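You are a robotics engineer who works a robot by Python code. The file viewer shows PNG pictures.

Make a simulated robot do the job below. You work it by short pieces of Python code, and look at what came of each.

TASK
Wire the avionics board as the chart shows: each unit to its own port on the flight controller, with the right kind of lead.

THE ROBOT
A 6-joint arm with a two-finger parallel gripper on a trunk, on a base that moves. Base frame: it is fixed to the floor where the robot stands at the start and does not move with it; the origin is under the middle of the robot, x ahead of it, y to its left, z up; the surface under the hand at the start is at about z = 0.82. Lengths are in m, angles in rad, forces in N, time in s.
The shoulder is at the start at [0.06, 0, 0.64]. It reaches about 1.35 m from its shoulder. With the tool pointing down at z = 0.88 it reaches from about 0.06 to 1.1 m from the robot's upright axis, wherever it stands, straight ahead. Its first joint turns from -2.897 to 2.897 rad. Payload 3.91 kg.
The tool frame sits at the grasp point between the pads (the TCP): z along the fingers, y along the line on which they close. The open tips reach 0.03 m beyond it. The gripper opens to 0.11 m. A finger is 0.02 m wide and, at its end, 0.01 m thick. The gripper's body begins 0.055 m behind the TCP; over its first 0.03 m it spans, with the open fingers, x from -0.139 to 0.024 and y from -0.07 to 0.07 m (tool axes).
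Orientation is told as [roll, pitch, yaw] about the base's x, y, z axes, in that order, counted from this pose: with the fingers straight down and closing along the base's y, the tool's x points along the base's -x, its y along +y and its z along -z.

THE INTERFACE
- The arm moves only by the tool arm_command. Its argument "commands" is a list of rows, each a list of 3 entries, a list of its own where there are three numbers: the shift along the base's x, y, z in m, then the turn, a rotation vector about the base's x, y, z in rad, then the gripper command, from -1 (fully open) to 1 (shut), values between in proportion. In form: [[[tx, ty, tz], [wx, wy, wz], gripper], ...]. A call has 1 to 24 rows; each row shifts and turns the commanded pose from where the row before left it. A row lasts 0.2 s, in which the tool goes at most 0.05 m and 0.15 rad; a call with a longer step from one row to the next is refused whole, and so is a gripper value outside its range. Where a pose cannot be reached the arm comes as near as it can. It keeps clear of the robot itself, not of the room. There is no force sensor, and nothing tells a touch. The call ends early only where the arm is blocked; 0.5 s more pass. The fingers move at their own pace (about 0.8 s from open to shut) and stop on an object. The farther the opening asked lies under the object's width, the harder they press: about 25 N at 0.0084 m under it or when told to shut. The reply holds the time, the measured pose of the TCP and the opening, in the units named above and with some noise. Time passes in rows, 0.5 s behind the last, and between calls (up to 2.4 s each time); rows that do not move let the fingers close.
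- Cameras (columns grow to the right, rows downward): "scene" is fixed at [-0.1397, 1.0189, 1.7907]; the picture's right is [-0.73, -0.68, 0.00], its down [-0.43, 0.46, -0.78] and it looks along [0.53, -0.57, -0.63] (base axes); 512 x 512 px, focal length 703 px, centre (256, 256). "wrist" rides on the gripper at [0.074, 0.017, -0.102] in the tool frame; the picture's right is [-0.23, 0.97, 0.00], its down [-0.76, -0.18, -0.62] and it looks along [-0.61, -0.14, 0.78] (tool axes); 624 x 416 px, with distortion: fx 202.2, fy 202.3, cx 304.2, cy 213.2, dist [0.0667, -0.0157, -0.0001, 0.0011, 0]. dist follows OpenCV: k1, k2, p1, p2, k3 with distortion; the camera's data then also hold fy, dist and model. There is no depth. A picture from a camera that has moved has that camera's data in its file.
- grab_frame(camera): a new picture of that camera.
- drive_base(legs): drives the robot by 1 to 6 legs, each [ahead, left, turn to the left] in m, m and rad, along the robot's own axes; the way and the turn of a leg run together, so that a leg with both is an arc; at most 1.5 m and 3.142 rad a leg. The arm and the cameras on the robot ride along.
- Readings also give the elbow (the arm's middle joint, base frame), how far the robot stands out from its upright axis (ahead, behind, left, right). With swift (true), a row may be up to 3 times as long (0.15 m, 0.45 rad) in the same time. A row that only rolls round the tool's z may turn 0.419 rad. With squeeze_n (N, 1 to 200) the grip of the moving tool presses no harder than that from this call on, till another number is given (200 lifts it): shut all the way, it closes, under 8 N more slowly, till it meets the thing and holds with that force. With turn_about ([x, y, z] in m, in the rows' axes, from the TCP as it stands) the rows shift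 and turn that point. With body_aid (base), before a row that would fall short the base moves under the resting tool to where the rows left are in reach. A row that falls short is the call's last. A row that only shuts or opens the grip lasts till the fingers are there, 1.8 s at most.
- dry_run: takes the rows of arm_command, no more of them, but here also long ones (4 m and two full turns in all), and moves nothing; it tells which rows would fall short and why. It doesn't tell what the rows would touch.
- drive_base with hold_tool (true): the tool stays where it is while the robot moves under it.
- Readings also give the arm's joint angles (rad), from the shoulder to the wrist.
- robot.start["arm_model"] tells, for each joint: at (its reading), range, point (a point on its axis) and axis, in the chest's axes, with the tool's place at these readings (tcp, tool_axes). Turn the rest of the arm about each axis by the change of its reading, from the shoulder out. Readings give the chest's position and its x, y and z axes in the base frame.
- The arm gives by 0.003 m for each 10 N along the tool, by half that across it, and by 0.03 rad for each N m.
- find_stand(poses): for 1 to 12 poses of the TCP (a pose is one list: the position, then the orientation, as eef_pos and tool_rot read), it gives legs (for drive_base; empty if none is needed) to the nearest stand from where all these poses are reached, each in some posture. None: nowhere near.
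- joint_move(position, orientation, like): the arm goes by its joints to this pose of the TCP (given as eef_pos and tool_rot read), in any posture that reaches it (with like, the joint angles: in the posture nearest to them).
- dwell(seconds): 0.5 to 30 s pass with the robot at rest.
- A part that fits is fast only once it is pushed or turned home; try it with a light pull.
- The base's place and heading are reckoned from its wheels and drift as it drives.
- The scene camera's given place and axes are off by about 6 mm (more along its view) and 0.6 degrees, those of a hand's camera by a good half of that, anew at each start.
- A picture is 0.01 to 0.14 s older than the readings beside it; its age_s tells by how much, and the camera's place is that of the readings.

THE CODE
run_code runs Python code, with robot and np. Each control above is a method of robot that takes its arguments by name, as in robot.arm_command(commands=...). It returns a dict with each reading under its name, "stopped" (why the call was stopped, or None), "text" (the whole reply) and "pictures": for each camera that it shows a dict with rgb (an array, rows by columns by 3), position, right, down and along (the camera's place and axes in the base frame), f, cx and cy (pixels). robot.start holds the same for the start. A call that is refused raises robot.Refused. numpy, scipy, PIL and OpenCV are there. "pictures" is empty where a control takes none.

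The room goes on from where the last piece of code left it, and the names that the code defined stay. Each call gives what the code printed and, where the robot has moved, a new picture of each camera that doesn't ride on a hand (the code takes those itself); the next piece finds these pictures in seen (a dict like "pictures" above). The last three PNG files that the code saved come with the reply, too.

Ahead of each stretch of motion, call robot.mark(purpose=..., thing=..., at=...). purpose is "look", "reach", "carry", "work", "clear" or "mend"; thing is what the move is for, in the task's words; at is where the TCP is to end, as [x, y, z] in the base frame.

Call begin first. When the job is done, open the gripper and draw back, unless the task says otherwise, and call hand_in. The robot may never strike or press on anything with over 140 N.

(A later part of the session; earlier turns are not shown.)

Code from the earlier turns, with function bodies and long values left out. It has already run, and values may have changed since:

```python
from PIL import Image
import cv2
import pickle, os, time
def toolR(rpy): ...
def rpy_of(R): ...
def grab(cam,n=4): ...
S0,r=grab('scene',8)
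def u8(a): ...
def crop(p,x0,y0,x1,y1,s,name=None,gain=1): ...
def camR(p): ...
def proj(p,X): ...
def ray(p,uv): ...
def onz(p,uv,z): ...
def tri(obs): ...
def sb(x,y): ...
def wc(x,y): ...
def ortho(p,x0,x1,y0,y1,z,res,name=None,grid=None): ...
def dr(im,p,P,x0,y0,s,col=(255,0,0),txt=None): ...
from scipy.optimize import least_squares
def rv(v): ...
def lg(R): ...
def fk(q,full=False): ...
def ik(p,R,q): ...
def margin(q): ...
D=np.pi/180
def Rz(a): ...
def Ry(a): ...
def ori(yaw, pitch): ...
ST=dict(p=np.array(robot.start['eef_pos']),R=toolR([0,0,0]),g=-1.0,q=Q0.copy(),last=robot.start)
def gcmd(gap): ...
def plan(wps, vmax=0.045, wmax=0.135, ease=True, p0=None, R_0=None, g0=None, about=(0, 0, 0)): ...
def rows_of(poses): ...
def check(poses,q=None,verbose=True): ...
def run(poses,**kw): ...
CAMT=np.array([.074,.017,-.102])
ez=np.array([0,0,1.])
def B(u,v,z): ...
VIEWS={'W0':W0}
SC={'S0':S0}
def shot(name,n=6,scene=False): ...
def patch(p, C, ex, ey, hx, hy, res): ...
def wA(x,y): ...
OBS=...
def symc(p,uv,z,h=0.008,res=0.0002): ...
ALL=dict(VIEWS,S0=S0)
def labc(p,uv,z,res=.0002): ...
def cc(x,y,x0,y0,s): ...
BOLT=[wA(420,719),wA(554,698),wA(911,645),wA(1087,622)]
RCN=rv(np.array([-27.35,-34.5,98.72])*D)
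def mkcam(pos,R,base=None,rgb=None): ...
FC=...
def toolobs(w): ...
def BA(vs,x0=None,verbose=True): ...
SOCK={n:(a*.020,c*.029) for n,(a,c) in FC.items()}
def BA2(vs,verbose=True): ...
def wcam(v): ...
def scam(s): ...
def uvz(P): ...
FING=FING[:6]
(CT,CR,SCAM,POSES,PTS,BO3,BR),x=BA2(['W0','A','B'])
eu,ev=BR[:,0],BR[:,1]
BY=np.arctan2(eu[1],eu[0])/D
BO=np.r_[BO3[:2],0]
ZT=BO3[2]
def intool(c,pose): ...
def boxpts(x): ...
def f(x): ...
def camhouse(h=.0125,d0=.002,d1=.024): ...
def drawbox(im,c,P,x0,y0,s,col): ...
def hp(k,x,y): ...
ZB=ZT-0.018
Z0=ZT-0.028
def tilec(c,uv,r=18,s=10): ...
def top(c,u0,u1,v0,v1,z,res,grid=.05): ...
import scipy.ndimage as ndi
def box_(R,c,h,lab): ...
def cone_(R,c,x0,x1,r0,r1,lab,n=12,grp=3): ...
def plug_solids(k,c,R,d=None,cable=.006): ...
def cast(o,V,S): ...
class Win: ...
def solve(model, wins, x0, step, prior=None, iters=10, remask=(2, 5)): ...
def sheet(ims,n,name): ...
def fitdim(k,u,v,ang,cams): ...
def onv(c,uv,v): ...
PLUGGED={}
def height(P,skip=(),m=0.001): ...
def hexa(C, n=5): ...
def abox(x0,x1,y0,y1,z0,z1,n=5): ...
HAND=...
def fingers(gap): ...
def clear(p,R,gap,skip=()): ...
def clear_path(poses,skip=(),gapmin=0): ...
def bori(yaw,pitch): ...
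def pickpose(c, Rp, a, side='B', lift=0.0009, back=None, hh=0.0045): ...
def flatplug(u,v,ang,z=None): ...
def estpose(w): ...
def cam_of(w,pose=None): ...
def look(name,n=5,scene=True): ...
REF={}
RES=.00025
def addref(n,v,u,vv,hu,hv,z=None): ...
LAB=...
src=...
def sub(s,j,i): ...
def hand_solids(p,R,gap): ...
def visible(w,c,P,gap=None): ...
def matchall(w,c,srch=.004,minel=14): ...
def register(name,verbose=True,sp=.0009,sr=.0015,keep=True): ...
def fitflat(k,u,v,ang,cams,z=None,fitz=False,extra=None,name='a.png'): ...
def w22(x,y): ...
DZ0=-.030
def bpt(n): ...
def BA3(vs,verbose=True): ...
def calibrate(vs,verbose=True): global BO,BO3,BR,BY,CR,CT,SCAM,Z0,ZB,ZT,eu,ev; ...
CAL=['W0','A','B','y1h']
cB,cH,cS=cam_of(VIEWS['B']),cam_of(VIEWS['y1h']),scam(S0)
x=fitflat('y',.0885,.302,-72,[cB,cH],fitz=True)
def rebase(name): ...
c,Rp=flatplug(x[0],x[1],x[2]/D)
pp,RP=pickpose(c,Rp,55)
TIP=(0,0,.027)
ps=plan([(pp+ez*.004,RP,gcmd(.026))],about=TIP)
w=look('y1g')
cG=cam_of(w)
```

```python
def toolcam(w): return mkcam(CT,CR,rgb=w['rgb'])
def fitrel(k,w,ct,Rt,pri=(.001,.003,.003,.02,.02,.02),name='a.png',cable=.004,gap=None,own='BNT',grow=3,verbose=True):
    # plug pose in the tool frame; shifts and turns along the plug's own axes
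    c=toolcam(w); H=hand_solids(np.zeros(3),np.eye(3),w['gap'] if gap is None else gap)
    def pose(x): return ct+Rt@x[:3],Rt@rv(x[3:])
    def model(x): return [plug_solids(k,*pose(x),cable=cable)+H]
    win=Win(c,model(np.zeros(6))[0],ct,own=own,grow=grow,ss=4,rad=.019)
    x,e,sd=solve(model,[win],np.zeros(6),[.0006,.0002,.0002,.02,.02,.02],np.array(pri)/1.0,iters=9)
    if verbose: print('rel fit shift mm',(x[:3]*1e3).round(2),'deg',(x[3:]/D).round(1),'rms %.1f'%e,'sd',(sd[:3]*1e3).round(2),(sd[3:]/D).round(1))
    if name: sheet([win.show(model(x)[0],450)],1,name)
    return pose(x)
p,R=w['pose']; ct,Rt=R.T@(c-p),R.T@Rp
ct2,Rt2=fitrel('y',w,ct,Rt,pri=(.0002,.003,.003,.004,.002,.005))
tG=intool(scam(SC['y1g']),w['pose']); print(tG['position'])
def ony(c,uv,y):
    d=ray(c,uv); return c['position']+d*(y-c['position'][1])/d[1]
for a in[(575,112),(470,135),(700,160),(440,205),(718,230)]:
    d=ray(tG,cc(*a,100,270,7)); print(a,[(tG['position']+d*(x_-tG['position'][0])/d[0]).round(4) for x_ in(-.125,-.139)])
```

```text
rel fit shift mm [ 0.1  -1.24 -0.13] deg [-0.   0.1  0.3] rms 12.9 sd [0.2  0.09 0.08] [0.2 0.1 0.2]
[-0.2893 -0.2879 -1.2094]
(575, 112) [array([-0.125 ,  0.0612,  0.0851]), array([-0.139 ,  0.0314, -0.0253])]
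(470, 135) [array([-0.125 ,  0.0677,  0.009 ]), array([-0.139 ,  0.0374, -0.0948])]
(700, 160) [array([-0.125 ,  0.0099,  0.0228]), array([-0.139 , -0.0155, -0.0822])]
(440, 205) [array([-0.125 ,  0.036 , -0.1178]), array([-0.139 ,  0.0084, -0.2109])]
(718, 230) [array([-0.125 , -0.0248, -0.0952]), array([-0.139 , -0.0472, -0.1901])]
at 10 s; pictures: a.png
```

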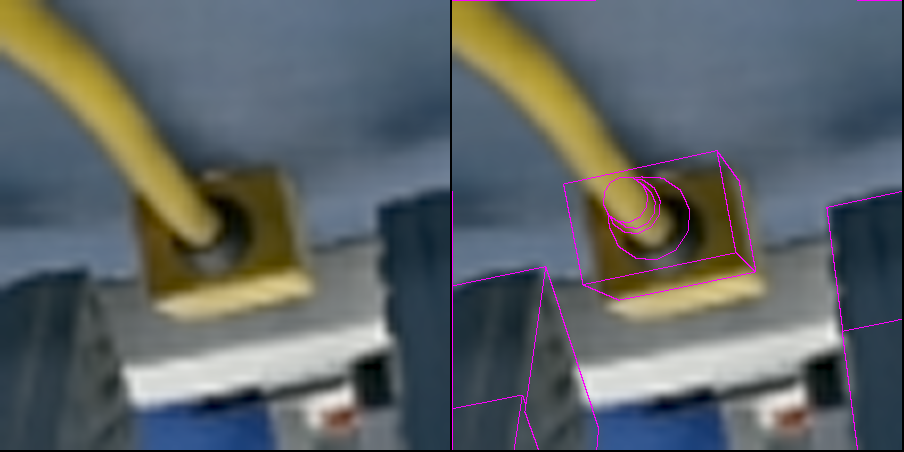

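```python
def _setmask(s,solids):
    cov=s.cover(solids); m=sum(a for n,a in cov.items() if n[0] in s.own and n!='bg')>.3
    s.m=ndi.binary_dilation(m,iterations=s.grow)
    if s.user is not None: s.m&=s.user[s.y0:s.y1,s.x0:s.x1]
    s.wt=np.ones(s.m.sum(),np.float32)
    yy,xx=np.nonzero(s.m); ang=np.arctan2(yy-yy.mean(),xx-xx.mean()); K=s.K
    d=np.abs((ang[:,None]-np.arange(K)*2*np.pi/K+np.pi)%(2*np.pi)-np.pi)/(2*np.pi/K); s.Bb=np.clip(1-d,0,1).astype(np.float32)
def _fit(s,solids,upd=False):
    cov=s.cover(solids); cols=[]
    for n,a in cov.items():
        if n=='bg': cols.append(a[s.m][:,None]*s.Bb); continue
        cols.append(a[s.m][:,None])
        if n[0]=='F': cols+=[(a*s.xx)[s.m][:,None],(a*s.yy)[s.m][:,None]]
    A=np.hstack(cols); y=s.img[s.m]; Aw=A*s.wt[:,None]; mu=y.mean(0); y=y-mu
    co=np.linalg.solve(Aw.T@Aw+.03*np.eye(A.shape[1]),Aw.T@(y*s.wt[:,None])); e=A@co-y
    s.synth=s.img*.35; s.synth[s.m]=A@co+mu
    if upd: n_=np.linalg.norm(e,axis=1); s.wt=(1/np.sqrt(1+(n_/max(20,1.5*np.median(n_)))**2)).astype(np.float32)
    return (e*s.wt[:,None]).ravel()
Win.setmask=_setmask; Win.fit=_fit; Win.K=12
def coarse(win,solid_fn,cands):
    cs=[np.sum(np.sqrt(win.fit(solid_fn(x)).reshape(-1,3).__pow__(2).sum(1)+100)) for x in cands]; return cands[int(np.argmin(cs))],np.array(cs)
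def fitrel(k,w,ct,Rt,pri=(.001,.003,.003,.02,.02,.02),name='a.png',cable=.004,gap=None,own='BNT',grow=2,verbose=True,search=(0,.002,.002),ret=False):
    c=toolcam(w); H=hand_solids(np.zeros(3),np.eye(3),w['gap'] if gap is None else gap)[1:]
    def pose(x): return ct+Rt@x[:3],Rt@rv(x[3:])
    def model(x): return [plug_solids(k,*pose(x),cable=cable)+H]
    x0=np.zeros(6)
    if search is not None:
        win=Win(c,model(x0)[0],ct,own=own,grow=5,ss=2,rad=.019)
        g=[np.arange(-s,s+1e-9,.00067) if s else [0] for s in search]
        x0,_=coarse(win,lambda x:model(x)[0],[np.r_[a,b,d,0,0,0] for a in g[0] for b in g[1] for d in g[2]])
    win=Win(c,model(x0)[0],ct,own=own,grow=grow,ss=4,rad=.019)
    x,e,sd=solve(model,[win],x0,[.0006,.00015,.00015,.015,.015,.015],np.array(pri),iters=8,remask=(3,))
    if verbose: print('rel fit start',(x0[:3]*1e3).round(1),'shift mm',(x[:3]*1e3).round(2),'deg',(x[3:]/D).round(1),'rms %.1f'%e,'sd',(sd[:3]*1e3).round(2),(sd[3:]/D).round(1))
    if name: sheet([win.show(model(x)[0],450)],1,name)
    return pose(x)
t=time.time(); ct2,Rt2=fitrel('y',w,ct,Rt,pri=(.0002,.003,.003,.004,.002,.005)); print(time.time()-t)
```

```text
rel fit start [ 0.  -0.7  1.4] shift mm [ 0.05 -0.24  1.81] deg [-0.  -0.   0.2] rms 6.8 sd [0.19 0.08 0.04] [0.2 0.1 0.2]
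9.103115558624268
at 10 s; pictures: a.png
```

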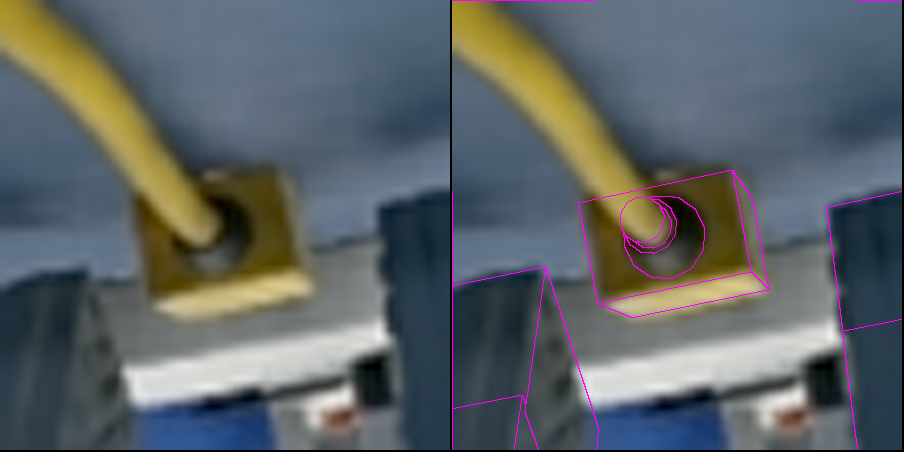

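```python
ST['R']=w['pose'][1].copy(); ST['p']=c-ST['R']@ct2
print((pp-ST['p'])*1e3)
run([(pp,RP,gcmd(.021)),(pp,RP,1.0)])
w=look('y1c',scene=False)
ct,Rt=RP.T@(c-pp),RP.T@Rp
HOLD=fitrel('y',w,ct,Rt,pri=(.0003,.003,.003,.02,.02,.01),search=(0,.001,.0014)); print(HOLD[0])
```

```text
[-0.5233 -1.4424 -3.1615]
t 10.5 pos [0.5317, 0.4485, 0.8485] dp mm [-0.6 -0.5  2.8] dr deg [-0.02  0.03  0.02] gap 0.0127 stopped None
y1c cam-read mm [ 1.8 -0.1  0.6] [-0.02 -0.06  0.17] est-cmd [ 0.1 -0.5  3. ] [-0.03 -0.02  0.14]
rel fit start [ 0.  -0.3 -1.4] shift mm [ 0.01 -0.17 -1.61] deg [-0.2 -0.   0.9] rms 6.5 sd [0.28 0.13 0.05] [0.5 0.3 0.4]
[ 0.0057 -0.0002  0.0319]
at 11 s; pictures: scene, a.png
```

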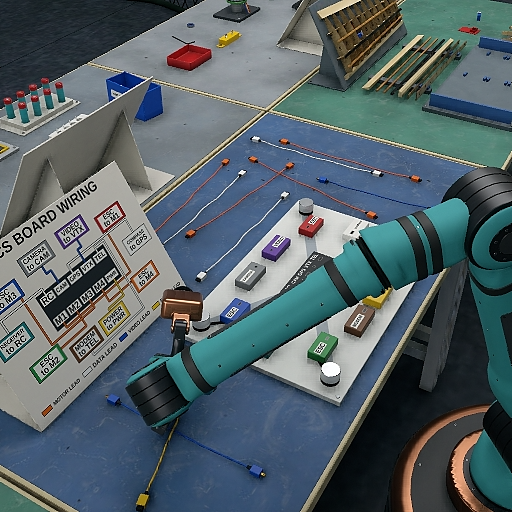

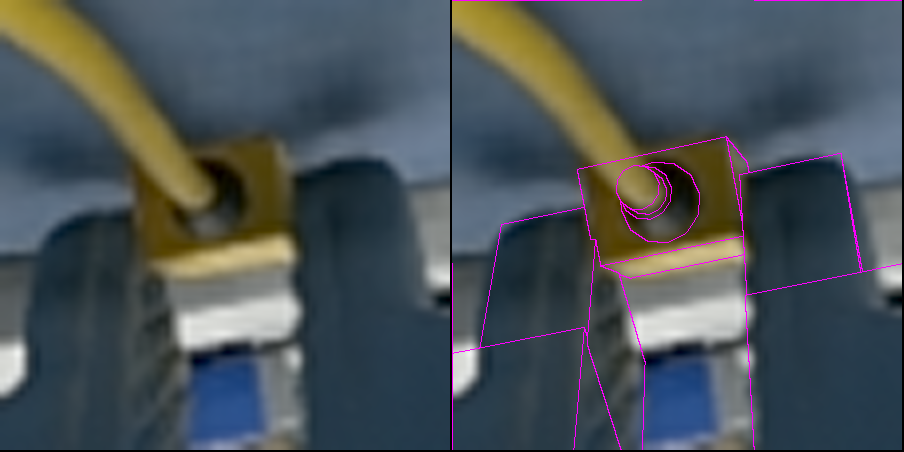

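```python
def hand_solids(p,R,gap):
    S=[box_(R,p+R@[0,0,-.085],np.array([.0235,.072,.0225]),'H')]
    for s in(-1,1):
        S+=[box_(R,p+R@[0,s*(gap/2+.0011+.0047),.018],np.array([.0092,.0047,.012]),'F%d'%s),box_(R,p+R@[0,s*(gap/2+.0011+.0072),-.028],np.array([.0102,.0072,.035]),'G%d'%s)]
    return S
ST['R']=w['pose'][1].copy(); ST['p']=c-ST['R']@HOLD[0]
def at(cpos,R,hold=None): return np.array(cpos)-R@(HOLD[0] if hold is None else hold)
R1=bori(-72,-50);R2=bori(-60,-25);R3=bori(-35,5)
wps=[(at(B(.075,.33,Z0+.06),R1),R1,None),(at(B(.03,.40,Z0+.2),R2),R2,None),(at(B(-.02,.36,Z0+.31),R3),R3,None)]
ps=plan(wps,about=TIP); check(ps); print(clear_path(ps,gapmin=.014))
robot.mark(purpose='carry',thing='yellow power lead, first plug to POWER',at=B(-.125,-.0056,ZT+.035).tolist())
run(ps); w=look('y1l')
crop(w,0,0,624,416,2,'b.png'); crop(SC['y1l'],60,100,400,512,3,'c.png')
H2=fitrel('y',w,*HOLD,pri=(.0003,.003,.003,.02,.04,.01),search=None)
```

```text
rows 12 limit margin 0.25 maxstep 0.11 err 0.0000 min|q5| 1.62 q [-0.86  0.03  1.38  0.08  1.76  1.27]
{'bracket': 154.1, 'housing': 16.6, 'body': 46.0, 'wrist': 65.0, 'fingers': 8.4}
t 13.4 pos [0.4332, 0.4565, 1.1596] dp mm [-0.1 -2.4 -1.5] dr deg [ 0.1   0.25 -0.15] gap 0.0127 stopped None
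y1l cam-read mm [1.1 1.7 0.9] [ 0.   -0.15 -0.08] est-cmd [ 0.2 -1.7 -1.2] [ 0.11  0.14 -0.2 ]
rel fit start [0. 0. 0.] shift mm [ 0.19  0.02 -0.11] deg [ 0.9 -1.4 -0.5] rms 8.1 sd [0.28 0.1  0.05] [0.6 0.2 0.4]
at 14 s; pictures: scene, b.png, c.png, a.png
```

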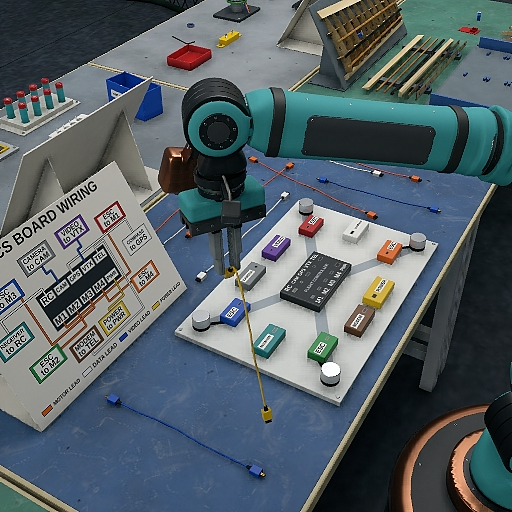

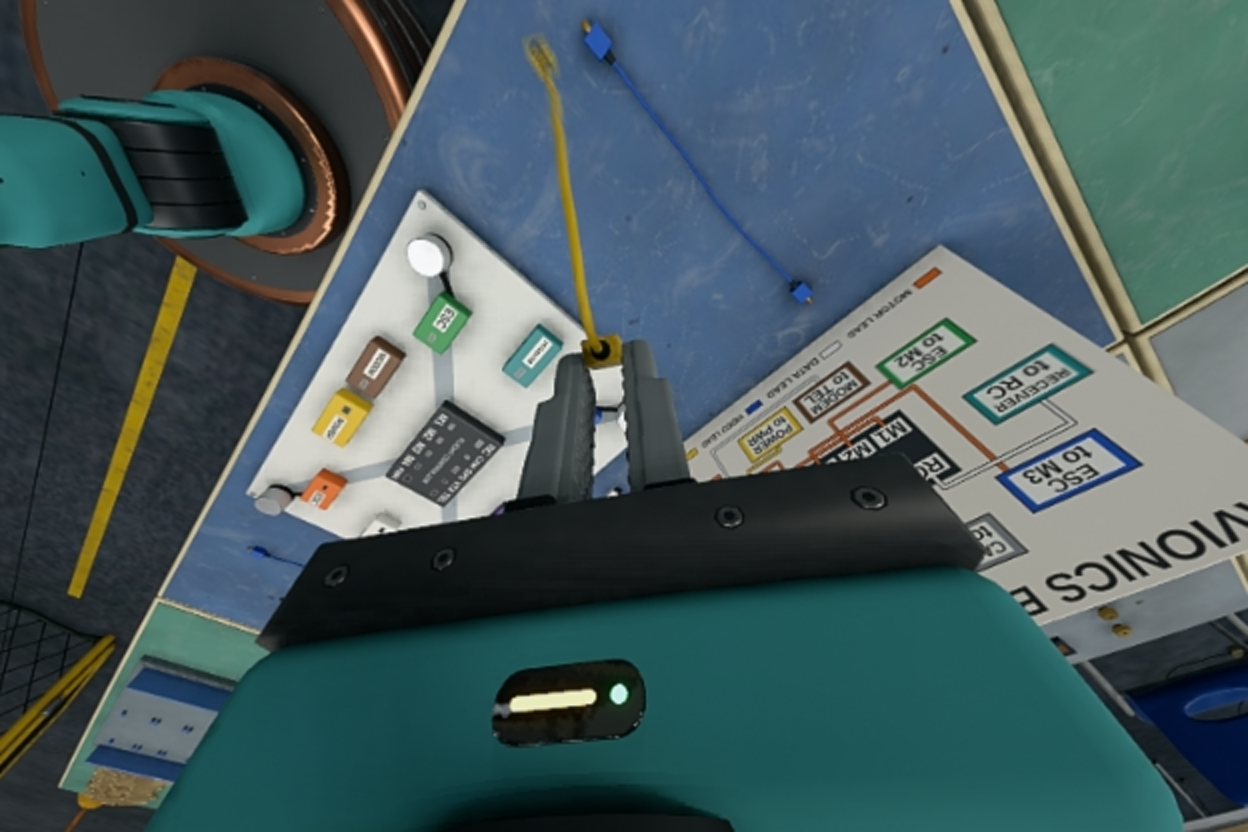

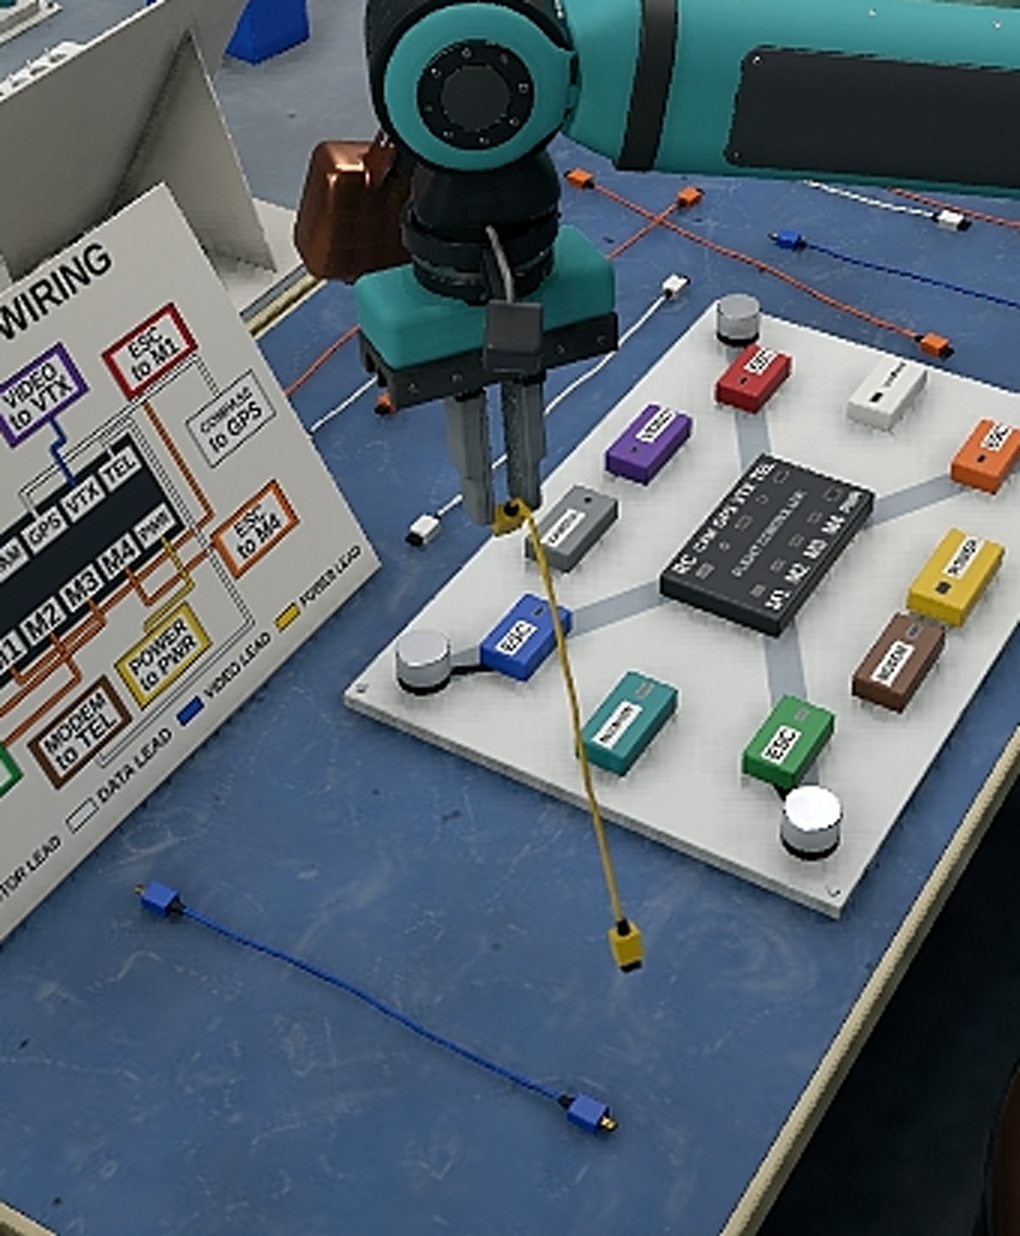

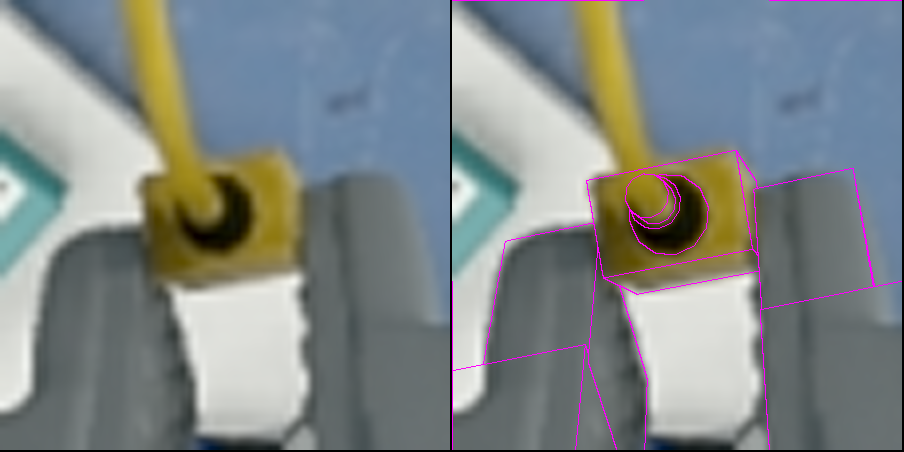

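```python
def both(n=1):
    w,_=grab('wrist',n); s,_=grab('scene',n); w['pose']=VIEWS[list(VIEWS)[-1]]['pose']; return w,s
out=[]
for i in range(3):
    w_,s_=both(); out.append(np.vstack([crop(w_,200,0,400,220,2),crop(s_,160,230,360,450,2)]))
sheet(out,3,'a.png')
def blob(c,k,roi=None):
    a=c['rgb']; r,g,b=a[...,0],a[...,1],a[...,2]
    m={'y':(r>120)&(g>100)&(b<.55*g),'o':(r>140)&(g<.7*r)&(b<.5*r),'b':(b>120)&(r<.5*b)&(g<.62*b),'w':(a.min(2)>190)}[k]
    return m
```

```text
at 17 s; pictures: a.png
```

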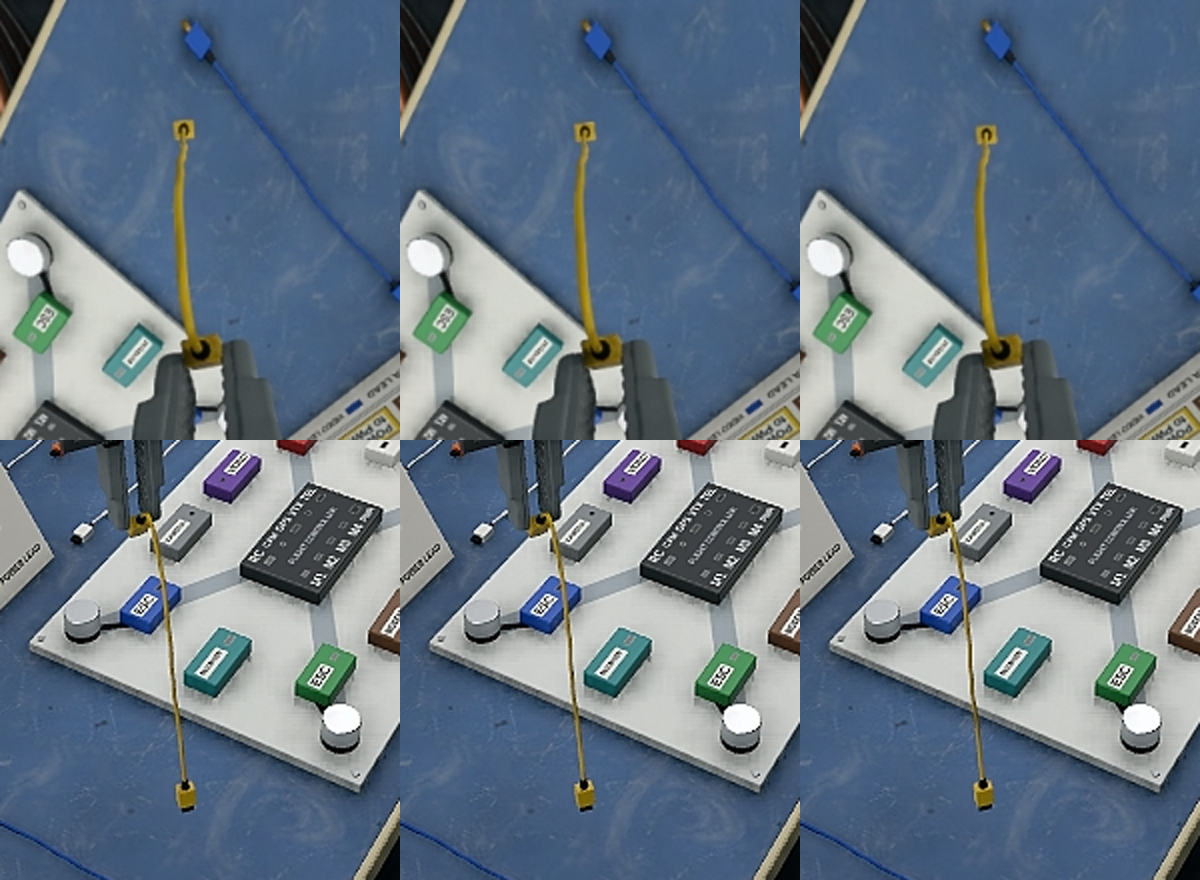

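```python
M=register('y1l'); CAL.append('y1l')
w_['pose']=VIEWS['y1l']['pose']; cw,cs=cam_of(w_),scam(s_)
X,e=tri([(cw,np.array([292.7,66.3])),(cs,np.array([251.5,407]))]); p,R=w_['pose']; cp=p+R@HOLD[0]
print('held',uvz(cp),'free',uvz(X),e)
m=blob(cs,'y'); pts=[]
n=R[:,1]
for y in range(268,400,8):
    xs=np.nonzero(m[y,225:262])[0]
    if len(xs):
        d=ray(cs,np.array([225+xs.mean(),y])); P=cs['position']+d*((cp-cs['position'])@n)/(d@n); print(y,((P-cp)@np.cross(n,ez)*1e3).round(0),((P-cp)[2]*1e3).round(0))
```

```text
reg y1l shift uvz mm [ 0.13 -0.84  0.48] [-0.05 -0.01  0.02] sd [0.49 0.65 0.83] n 2 med 0.04 {'LgESC': 0.1, 'Lreceiver': 0.0}
held [-0.0202  0.3574  1.1291] free [-0.081   0.3989  0.9081] [array([0.2, 0. ]), array([ 0.2, -0. ])]
268 -17.0 21.0
276 -13.0 3.0
284 -33.0 3.0
at 17 s; pictures: none, as the robot has not moved
```

```python
TS={k:intool(scam(SC[s]),VIEWS[k]['pose']) for k,s in(('W0','S0'),('A','A'),('B','B'),('y1h','y1h'),('y1g','y1g'),('y1l','y1l'))}
from scipy.spatial import ConvexHull
def coppts(x):
    cx,cz,a,hx,hy,hz,hx2,hy2,lr,ll=x; R=Ry(a); C=np.array([cx,0,cz])
    P=np.array([C+R@[sx*(hx if sz>0 else hx2),sy*(hy if sz>0 else hy2),sz*hz] for sx in(-1,1) for sy in(-1,1) for sz in(-1,1)])
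    L=np.array([C+R@[lr*np.cos(t),lr*np.sin(t),hz+e] for t in np.arange(16)*np.pi/8 for e in(0,ll)])
    return P,L
def drawcop(x,name):
    P,L=coppts(x); ims=[]
    for k,c in TS.items():
        u=proj(c,P.mean(0)); x0,y0=max(int(u[0])-30,0),max(int(u[1])-30,0); s=8
        im=crop(255*(c['rgb']/255)**.65,x0,y0,x0+60,y0+60,s).copy(); uv=(proj(c,P)-[x0,y0]+.5)*s-.5; ul=(proj(c,L)-[x0,y0]+.5)*s-.5
        for i in range(8):
            for b in(1,2,4):
                if not i&b: cv2.line(im,tuple(uv[i].astype(int).tolist()),tuple(uv[i|b].astype(int).tolist()),(255,255,0),1,cv2.LINE_AA)
        cv2.polylines(im,[ul[1::2].astype(np.int32)],True,(0,255,255),1,cv2.LINE_AA); ims.append(im)
    sheet(ims,3,name)
# silhouette fit on the copper colour
def copmask(c):
    a=c['rgb']; return (a[...,0]>1.25*a[...,1])&(a[...,0]>1.45*a[...,2])&(a[...,0]>25)
def cost(x,det=False):
    P,L=coppts(np.r_[x,.014,.004]); r=[]
    for k,c in TS.items():
        if k=='W0': continue
        pts=CE[k]; uv=proj(c,P); h=ConvexHull(uv); d=(pts@h.equations[:,:2].T+h.equations[:,2]).max(1); r.append(d)
    return np.concatenate(r)
CE={}; ims=[]
for k,c in TS.items():
    u=proj(c,np.array([-.117,0,-.088])); m=copmask(c); yy,xx=np.mgrid[:512,:512]; m&=np.hypot(xx-u[0],yy-u[1])<27
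    m=ndi.binary_opening(ndi.binary_fill_holes(ndi.binary_closing(m,iterations=2)),iterations=2)
    l,n=ndi.label(m); m=l==(np.argmax(np.bincount(l.ravel())[1:])+1)
    mm=cv2.resize(m.astype(np.float32),None,fx=2,fy=2,interpolation=cv2.INTER_LINEAR)>.5
    cn=max(cv2.findContours(mm.astype(np.uint8),cv2.RETR_EXTERNAL,cv2.CHAIN_APPROX_NONE)[0],key=len)[:,0]; CE[k]=(cn+.5)/2-.5
s=least_squares(cost,[-.118,-.088,-.25,.015,.038,.028,.014,.035],loss='cauchy',f_scale=.6,x_scale=[.001,.001,.05]+[.001]*5); print(s.x,s.x[2]/D,np.median(np.abs(s.fun)))
COPX=np.r_[s.x,.014,.004]; drawcop(COPX,'a.png'); print(coppts(COPX)[0])
```

```text
[-0.1174 -0.0845 -0.2558  0.0118  0.0423  0.0272  0.016   0.0379] -14.658085212220852 1.6108547583769521
[[-0.126  -0.0379 -0.1149]
 [-0.1358 -0.0423 -0.0612]
 [-0.126   0.0379 -0.1149]
 [-0.1358  0.0423 -0.0612]
 [-0.0951 -0.0379 -0.1068]
 [-0.1129 -0.0423 -0.0552]
 [-0.0951  0.0379 -0.1068]
 [-0.1129  0.0423 -0.0552]]
at 17 s; pictures: a.png
```

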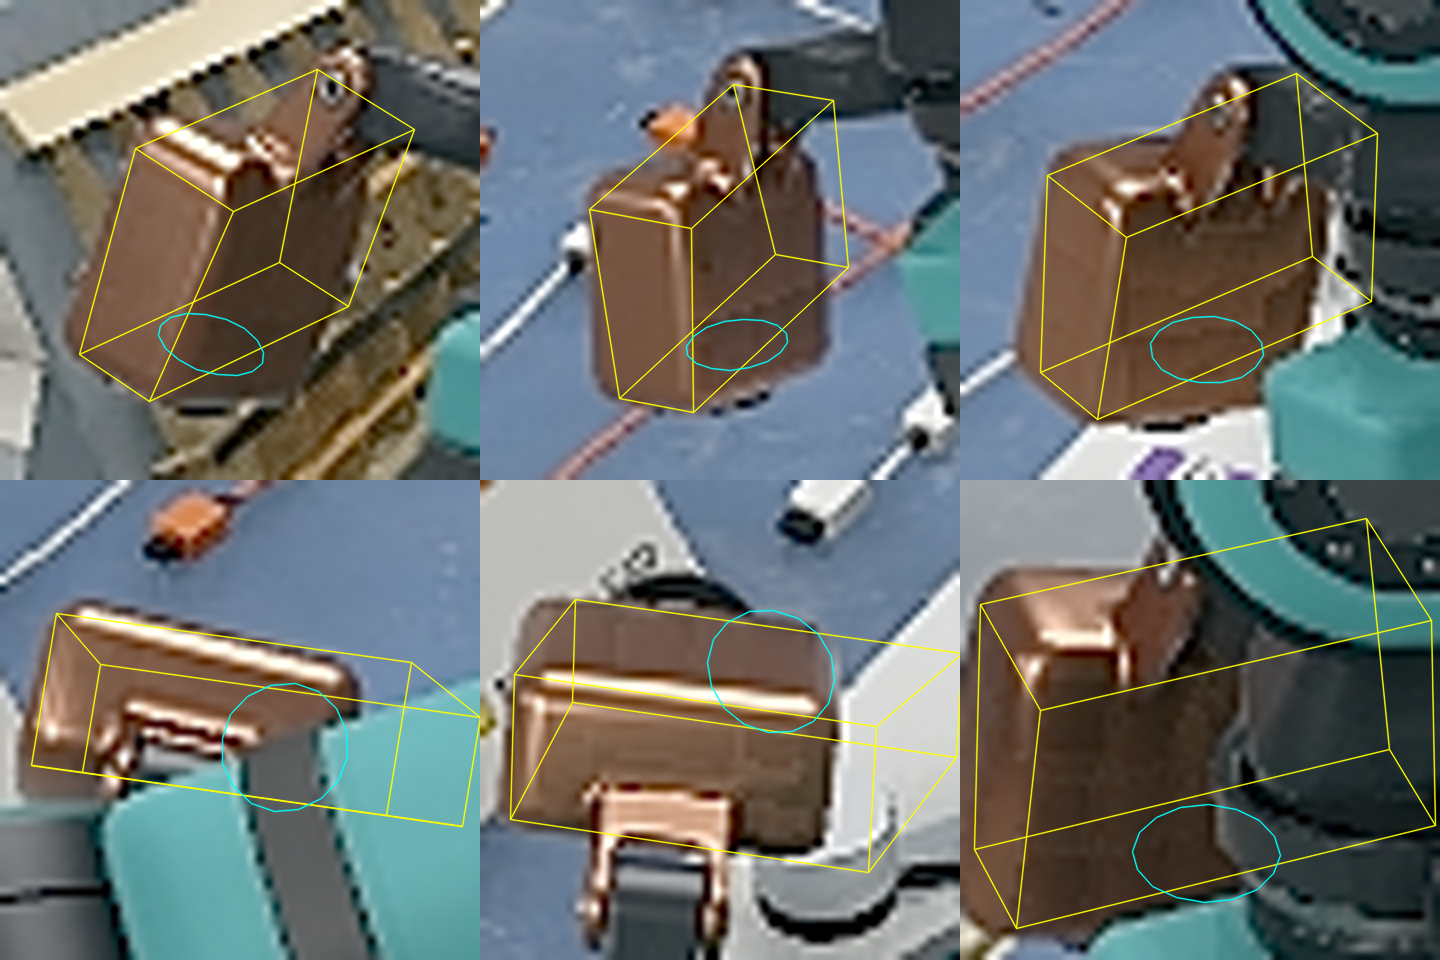

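```python
def coppts(x):
    C=np.array(x[:3]); R=rv(x[3:6]); hx,hy,hz,lr,ll=x[6:11]
    P=np.array([C+R@[sx*hx,sy*hy,sz*hz] for sx in(-1,1) for sy in(-1,1) for sz in(-1,1)])
    L=np.array([C+R@[lr*np.cos(t),lr*np.sin(t),hz+e] for t in np.arange(16)*np.pi/8 for e in(0,ll)])
    return P,L
s=least_squares(cost,[-.118,.018,-.088,-.2,-.25,-.1,.015,.03,.028],loss='cauchy',f_scale=.6,x_scale=[.001]*3+[.05]*3+[.001]*3); print(s.x,s.x[3:6]/D,np.median(np.abs(s.fun)))
COPX=np.r_[s.x,.014,.005]; drawcop(COPX,'a.png'); P,L=coppts(COPX); print(P); n_=np.array([-.574,0,.819]); print(P@n_,(L@n_).max(),L[:,2].max())
```

```text
[-0.116   0.0118 -0.0837 -0.1654 -0.1719  0.0199  0.015   0.0298  0.0282] [-9.4768 -9.8498  1.1421] 1.0193903590743076
[[-0.1257 -0.0227 -0.1087]
 [-0.1354 -0.0135 -0.0539]
 [-0.1261  0.0362 -0.1186]
 [-0.1358  0.0453 -0.0637]
 [-0.0962 -0.0217 -0.1037]
 [-0.106  -0.0125 -0.0488]
 [-0.0966  0.0372 -0.1136]
 [-0.1063  0.0463 -0.0587]]
[-0.0169  0.0336 -0.0248  0.0257 -0.0297  0.0208 -0.0376  0.013 ] 0.034004176467387216 -0.048101439696761436
at 17 s; pictures: a.png
```

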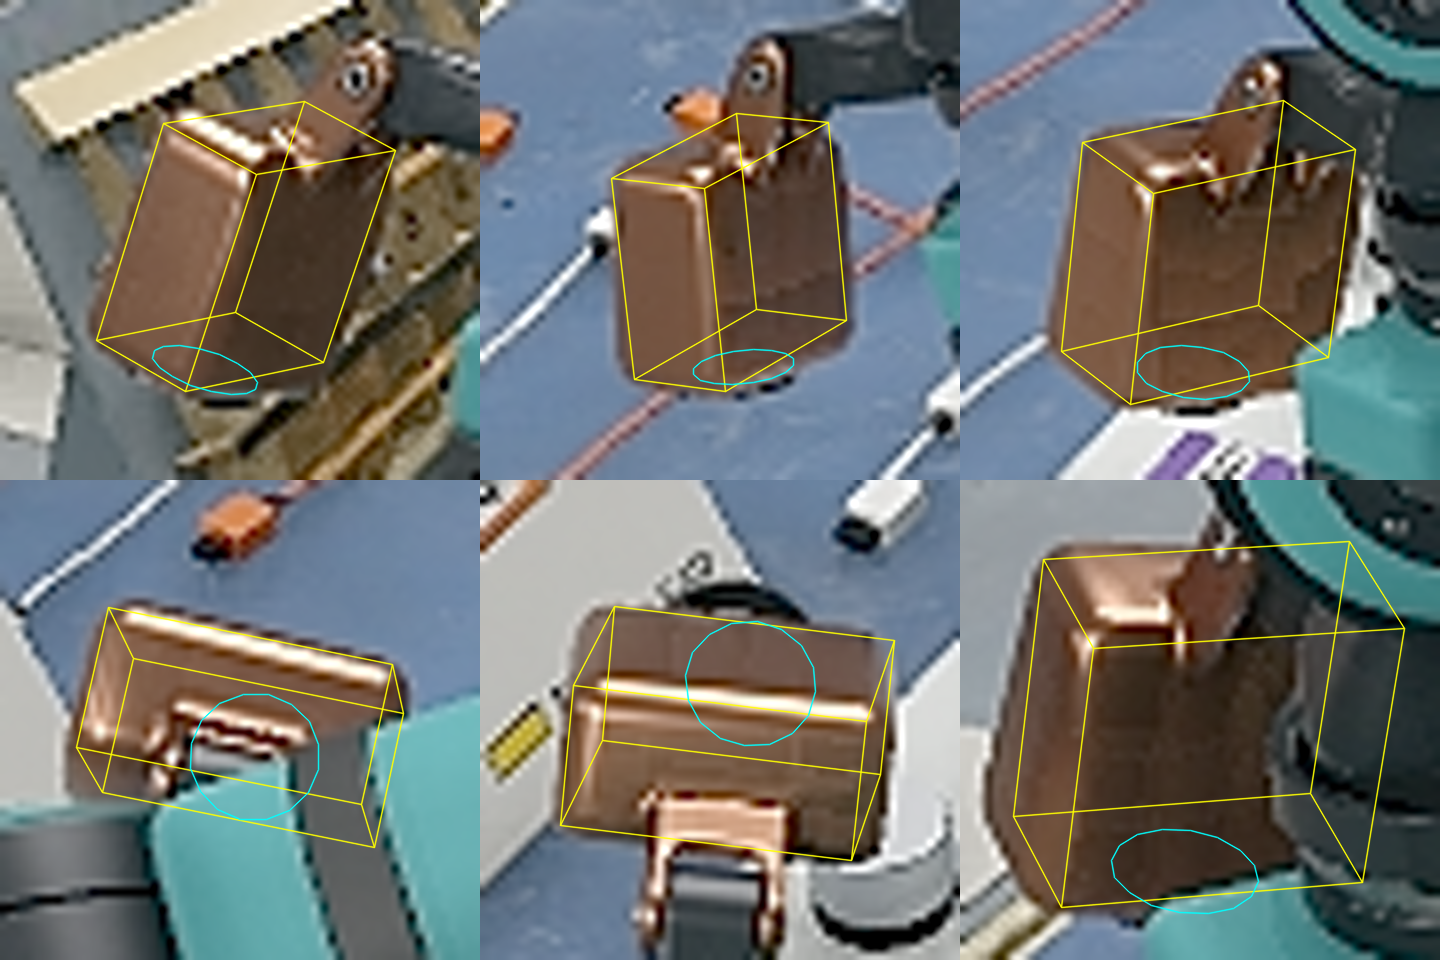

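```python
cA,cB=cam_of(VIEWS['A']),cam_of(VIEWS['B'])
Image.fromarray(top(cB,-.16,.03,-.09,.25,ZT,.00025,.01)).save('a.png')
Image.fromarray(top(cA,-.06,.16,-.25,.11,ZT,.00025,.01)[:,:]).save('b.png')
```

```text
at 17 s; pictures: a.png, b.png
```

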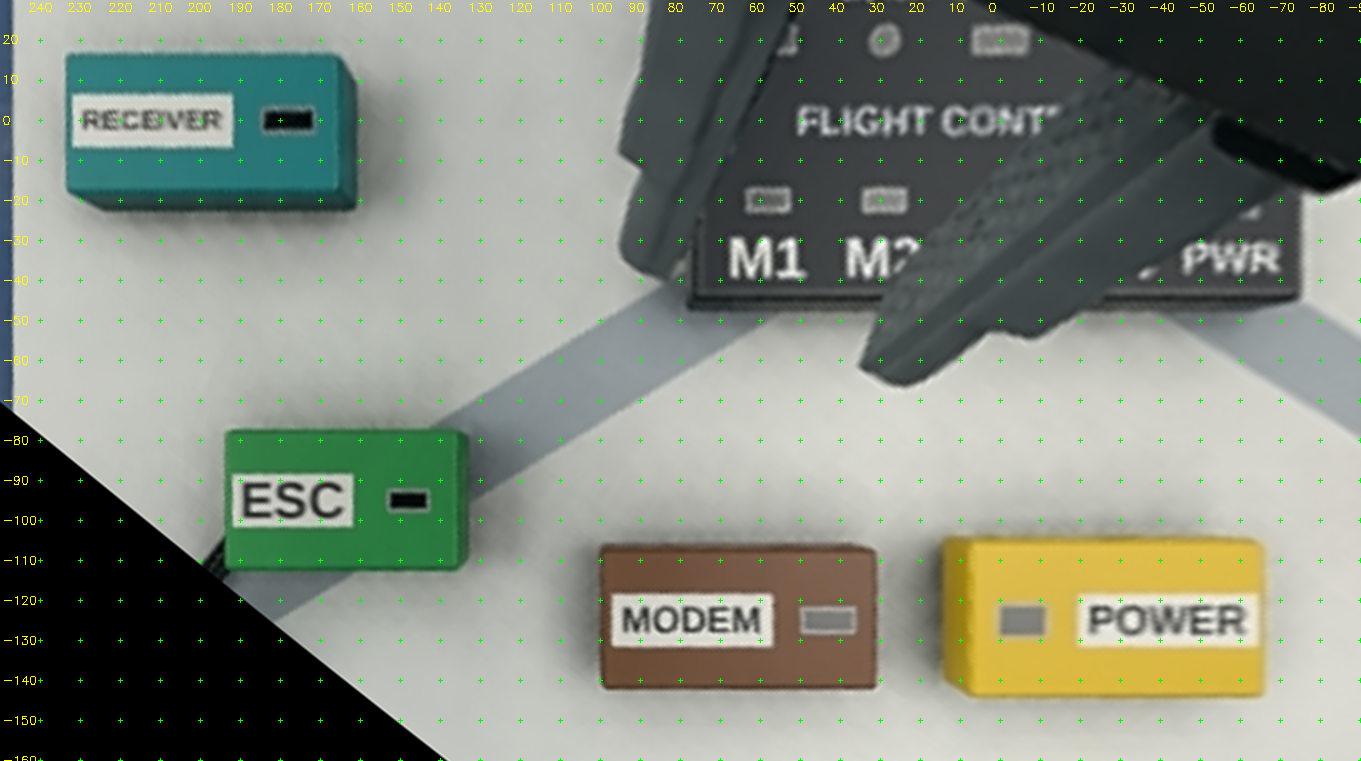

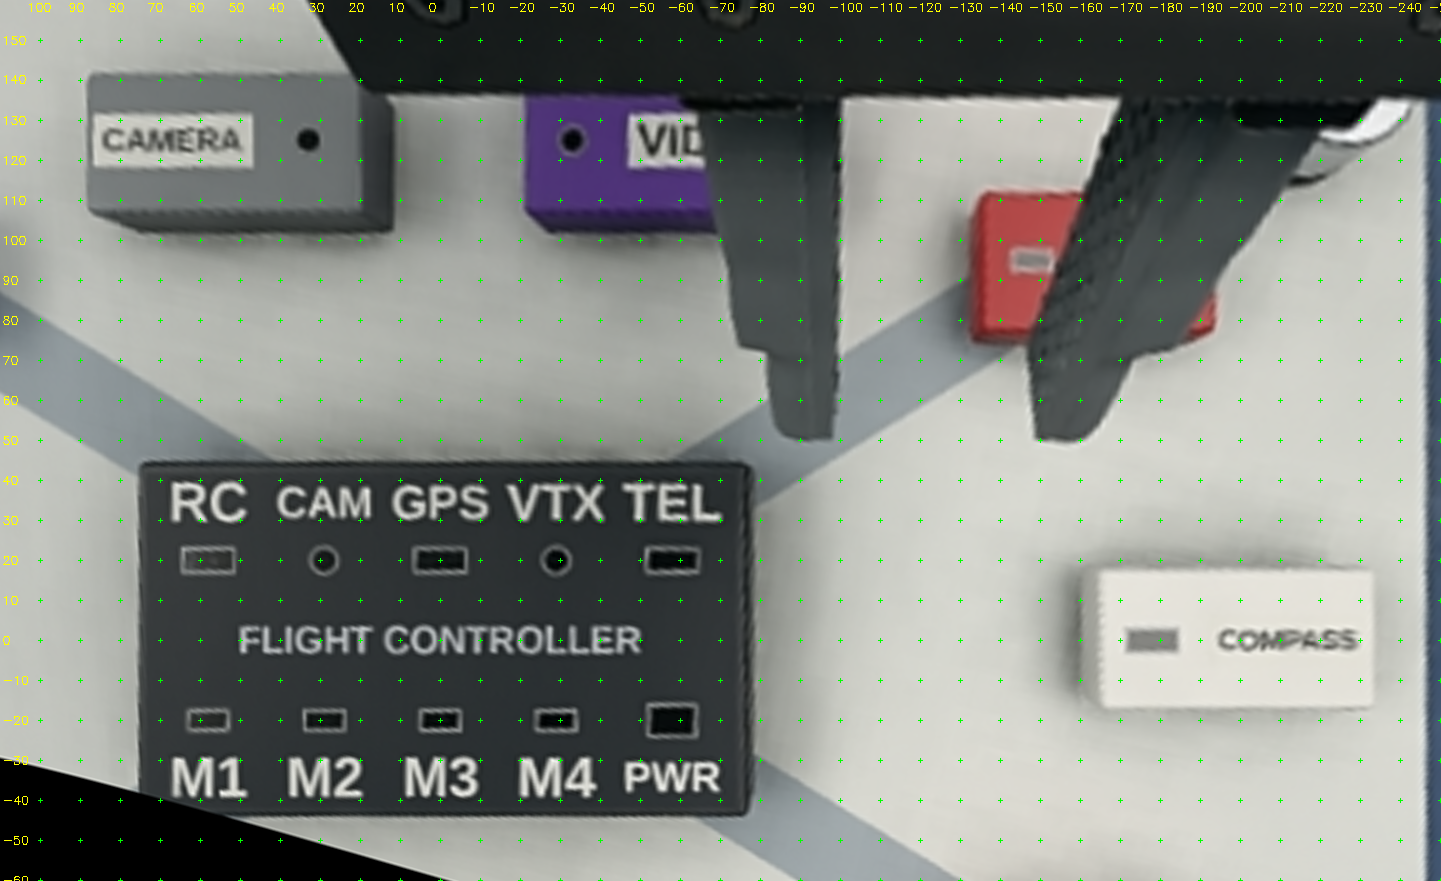

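```python
UN={'FC':(0,0,.044,.075),'bESC':(.095,.164,.017,.029),'rESC':(.095,-.164,.017,.029),'gESC':(-.095,.164,.017,.029),'oESC':(-.095,-.164,.017,.029),
'camera':(.125,.054,.017,.034),'video':(.125,-.054,.017,.034),'compass':(0,-.199,.017,.034),'receiver':(0,.199,.017,.034),'modem':(-.125,.064,.017,.034),'power':(-.125,-.029,.019,.037)}
HAND['bracket']=np.vstack([hexa([[-.141,-.022,-.053],[-.126,-.022,-.110],[-.139,.051,-.062],[-.126,.037,-.120],[-.104,-.022,-.047],[-.096,-.022,-.104],[-.104,.051,-.055],[-.096,.037,-.114]],11),[[-.122+.018*np.cos(t),.015+.018*np.sin(t),-.049+.003*np.cos(t)] for t in np.arange(12)*np.pi/6]])
HOLD=(H2[0]*.5+HOLD[0]*.5,HOLD[1])
def nose(h=None): h=h or HOLD; return h[0]+h[1][:,0]*.016
def atn(P,R): return np.array(P)-R@nose()
rebase('y1l')
Ri=bori(0,18); Ra=bori(-15,10)
wps=[(at(B(.018,.225,1.10),Ra),Ra,None),(at(B(.005,.205,1.045),Ra),Ra,None),(at(B(-.10,.06,.95),Ri),Ri,None),(atn(B(-.151,-.0056,ZT+.014),Ri),Ri,None)]
ps=plan(wps,about=TIP,vmax=.035); check(ps); print(clear_path(ps,gapmin=.014))
robot.mark(purpose='carry',thing='yellow power lead, first plug to POWER',at=wps[-1][0].tolist())
run(ps); w=look('y1p'); M=register('y1p')
crop(w,0,0,624,416,2,'b.png'); crop(SC['y1p'],170,150,480,420,4,'c.png')
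H2=fitrel('y',w,*HOLD,pri=(.0003,.003,.003,.02,.04,.01),search=None)
```

```text
rows 16 limit margin 0.21 maxstep 0.14 err 0.0000 min|q5| 1.59 q [-0.23 -0.31  2.18  0.01  1.59  0.02]
{'bracket': 64.2, 'housing': 200.4, 'body': 105.0, 'wrist': 175.6, 'fingers': 26.5}
t 21.0 pos [0.3861, 0.0793, 0.9084] dp mm [-0.7  0.4  0.6] dr deg [-0.19  0.12  0.26] gap 0.0127 stopped None
y1p cam-read mm [ 0.6  0.9 -1.6] [-0.06 -0.13  0.08] est-cmd [-0.5  0.7  0. ] [-0.24  0.03  0.32]
reg y1p shift uvz mm [ 0.3  -0.83  1.22] [-0.03 -0.02 -0.02] sd [0.11 0.12 0.1 ] n 6 med 0.05 {}
rel fit start [0. 0. 0.] shift mm [-0.02  0.16 -0.06] deg [-0.2 -1.7 -0.1] rms 6.6 sd [0.28 0.09 0.09] [0.7 0.5 0.4]
at 21 s; pictures: scene, b.png, c.png, a.png
```

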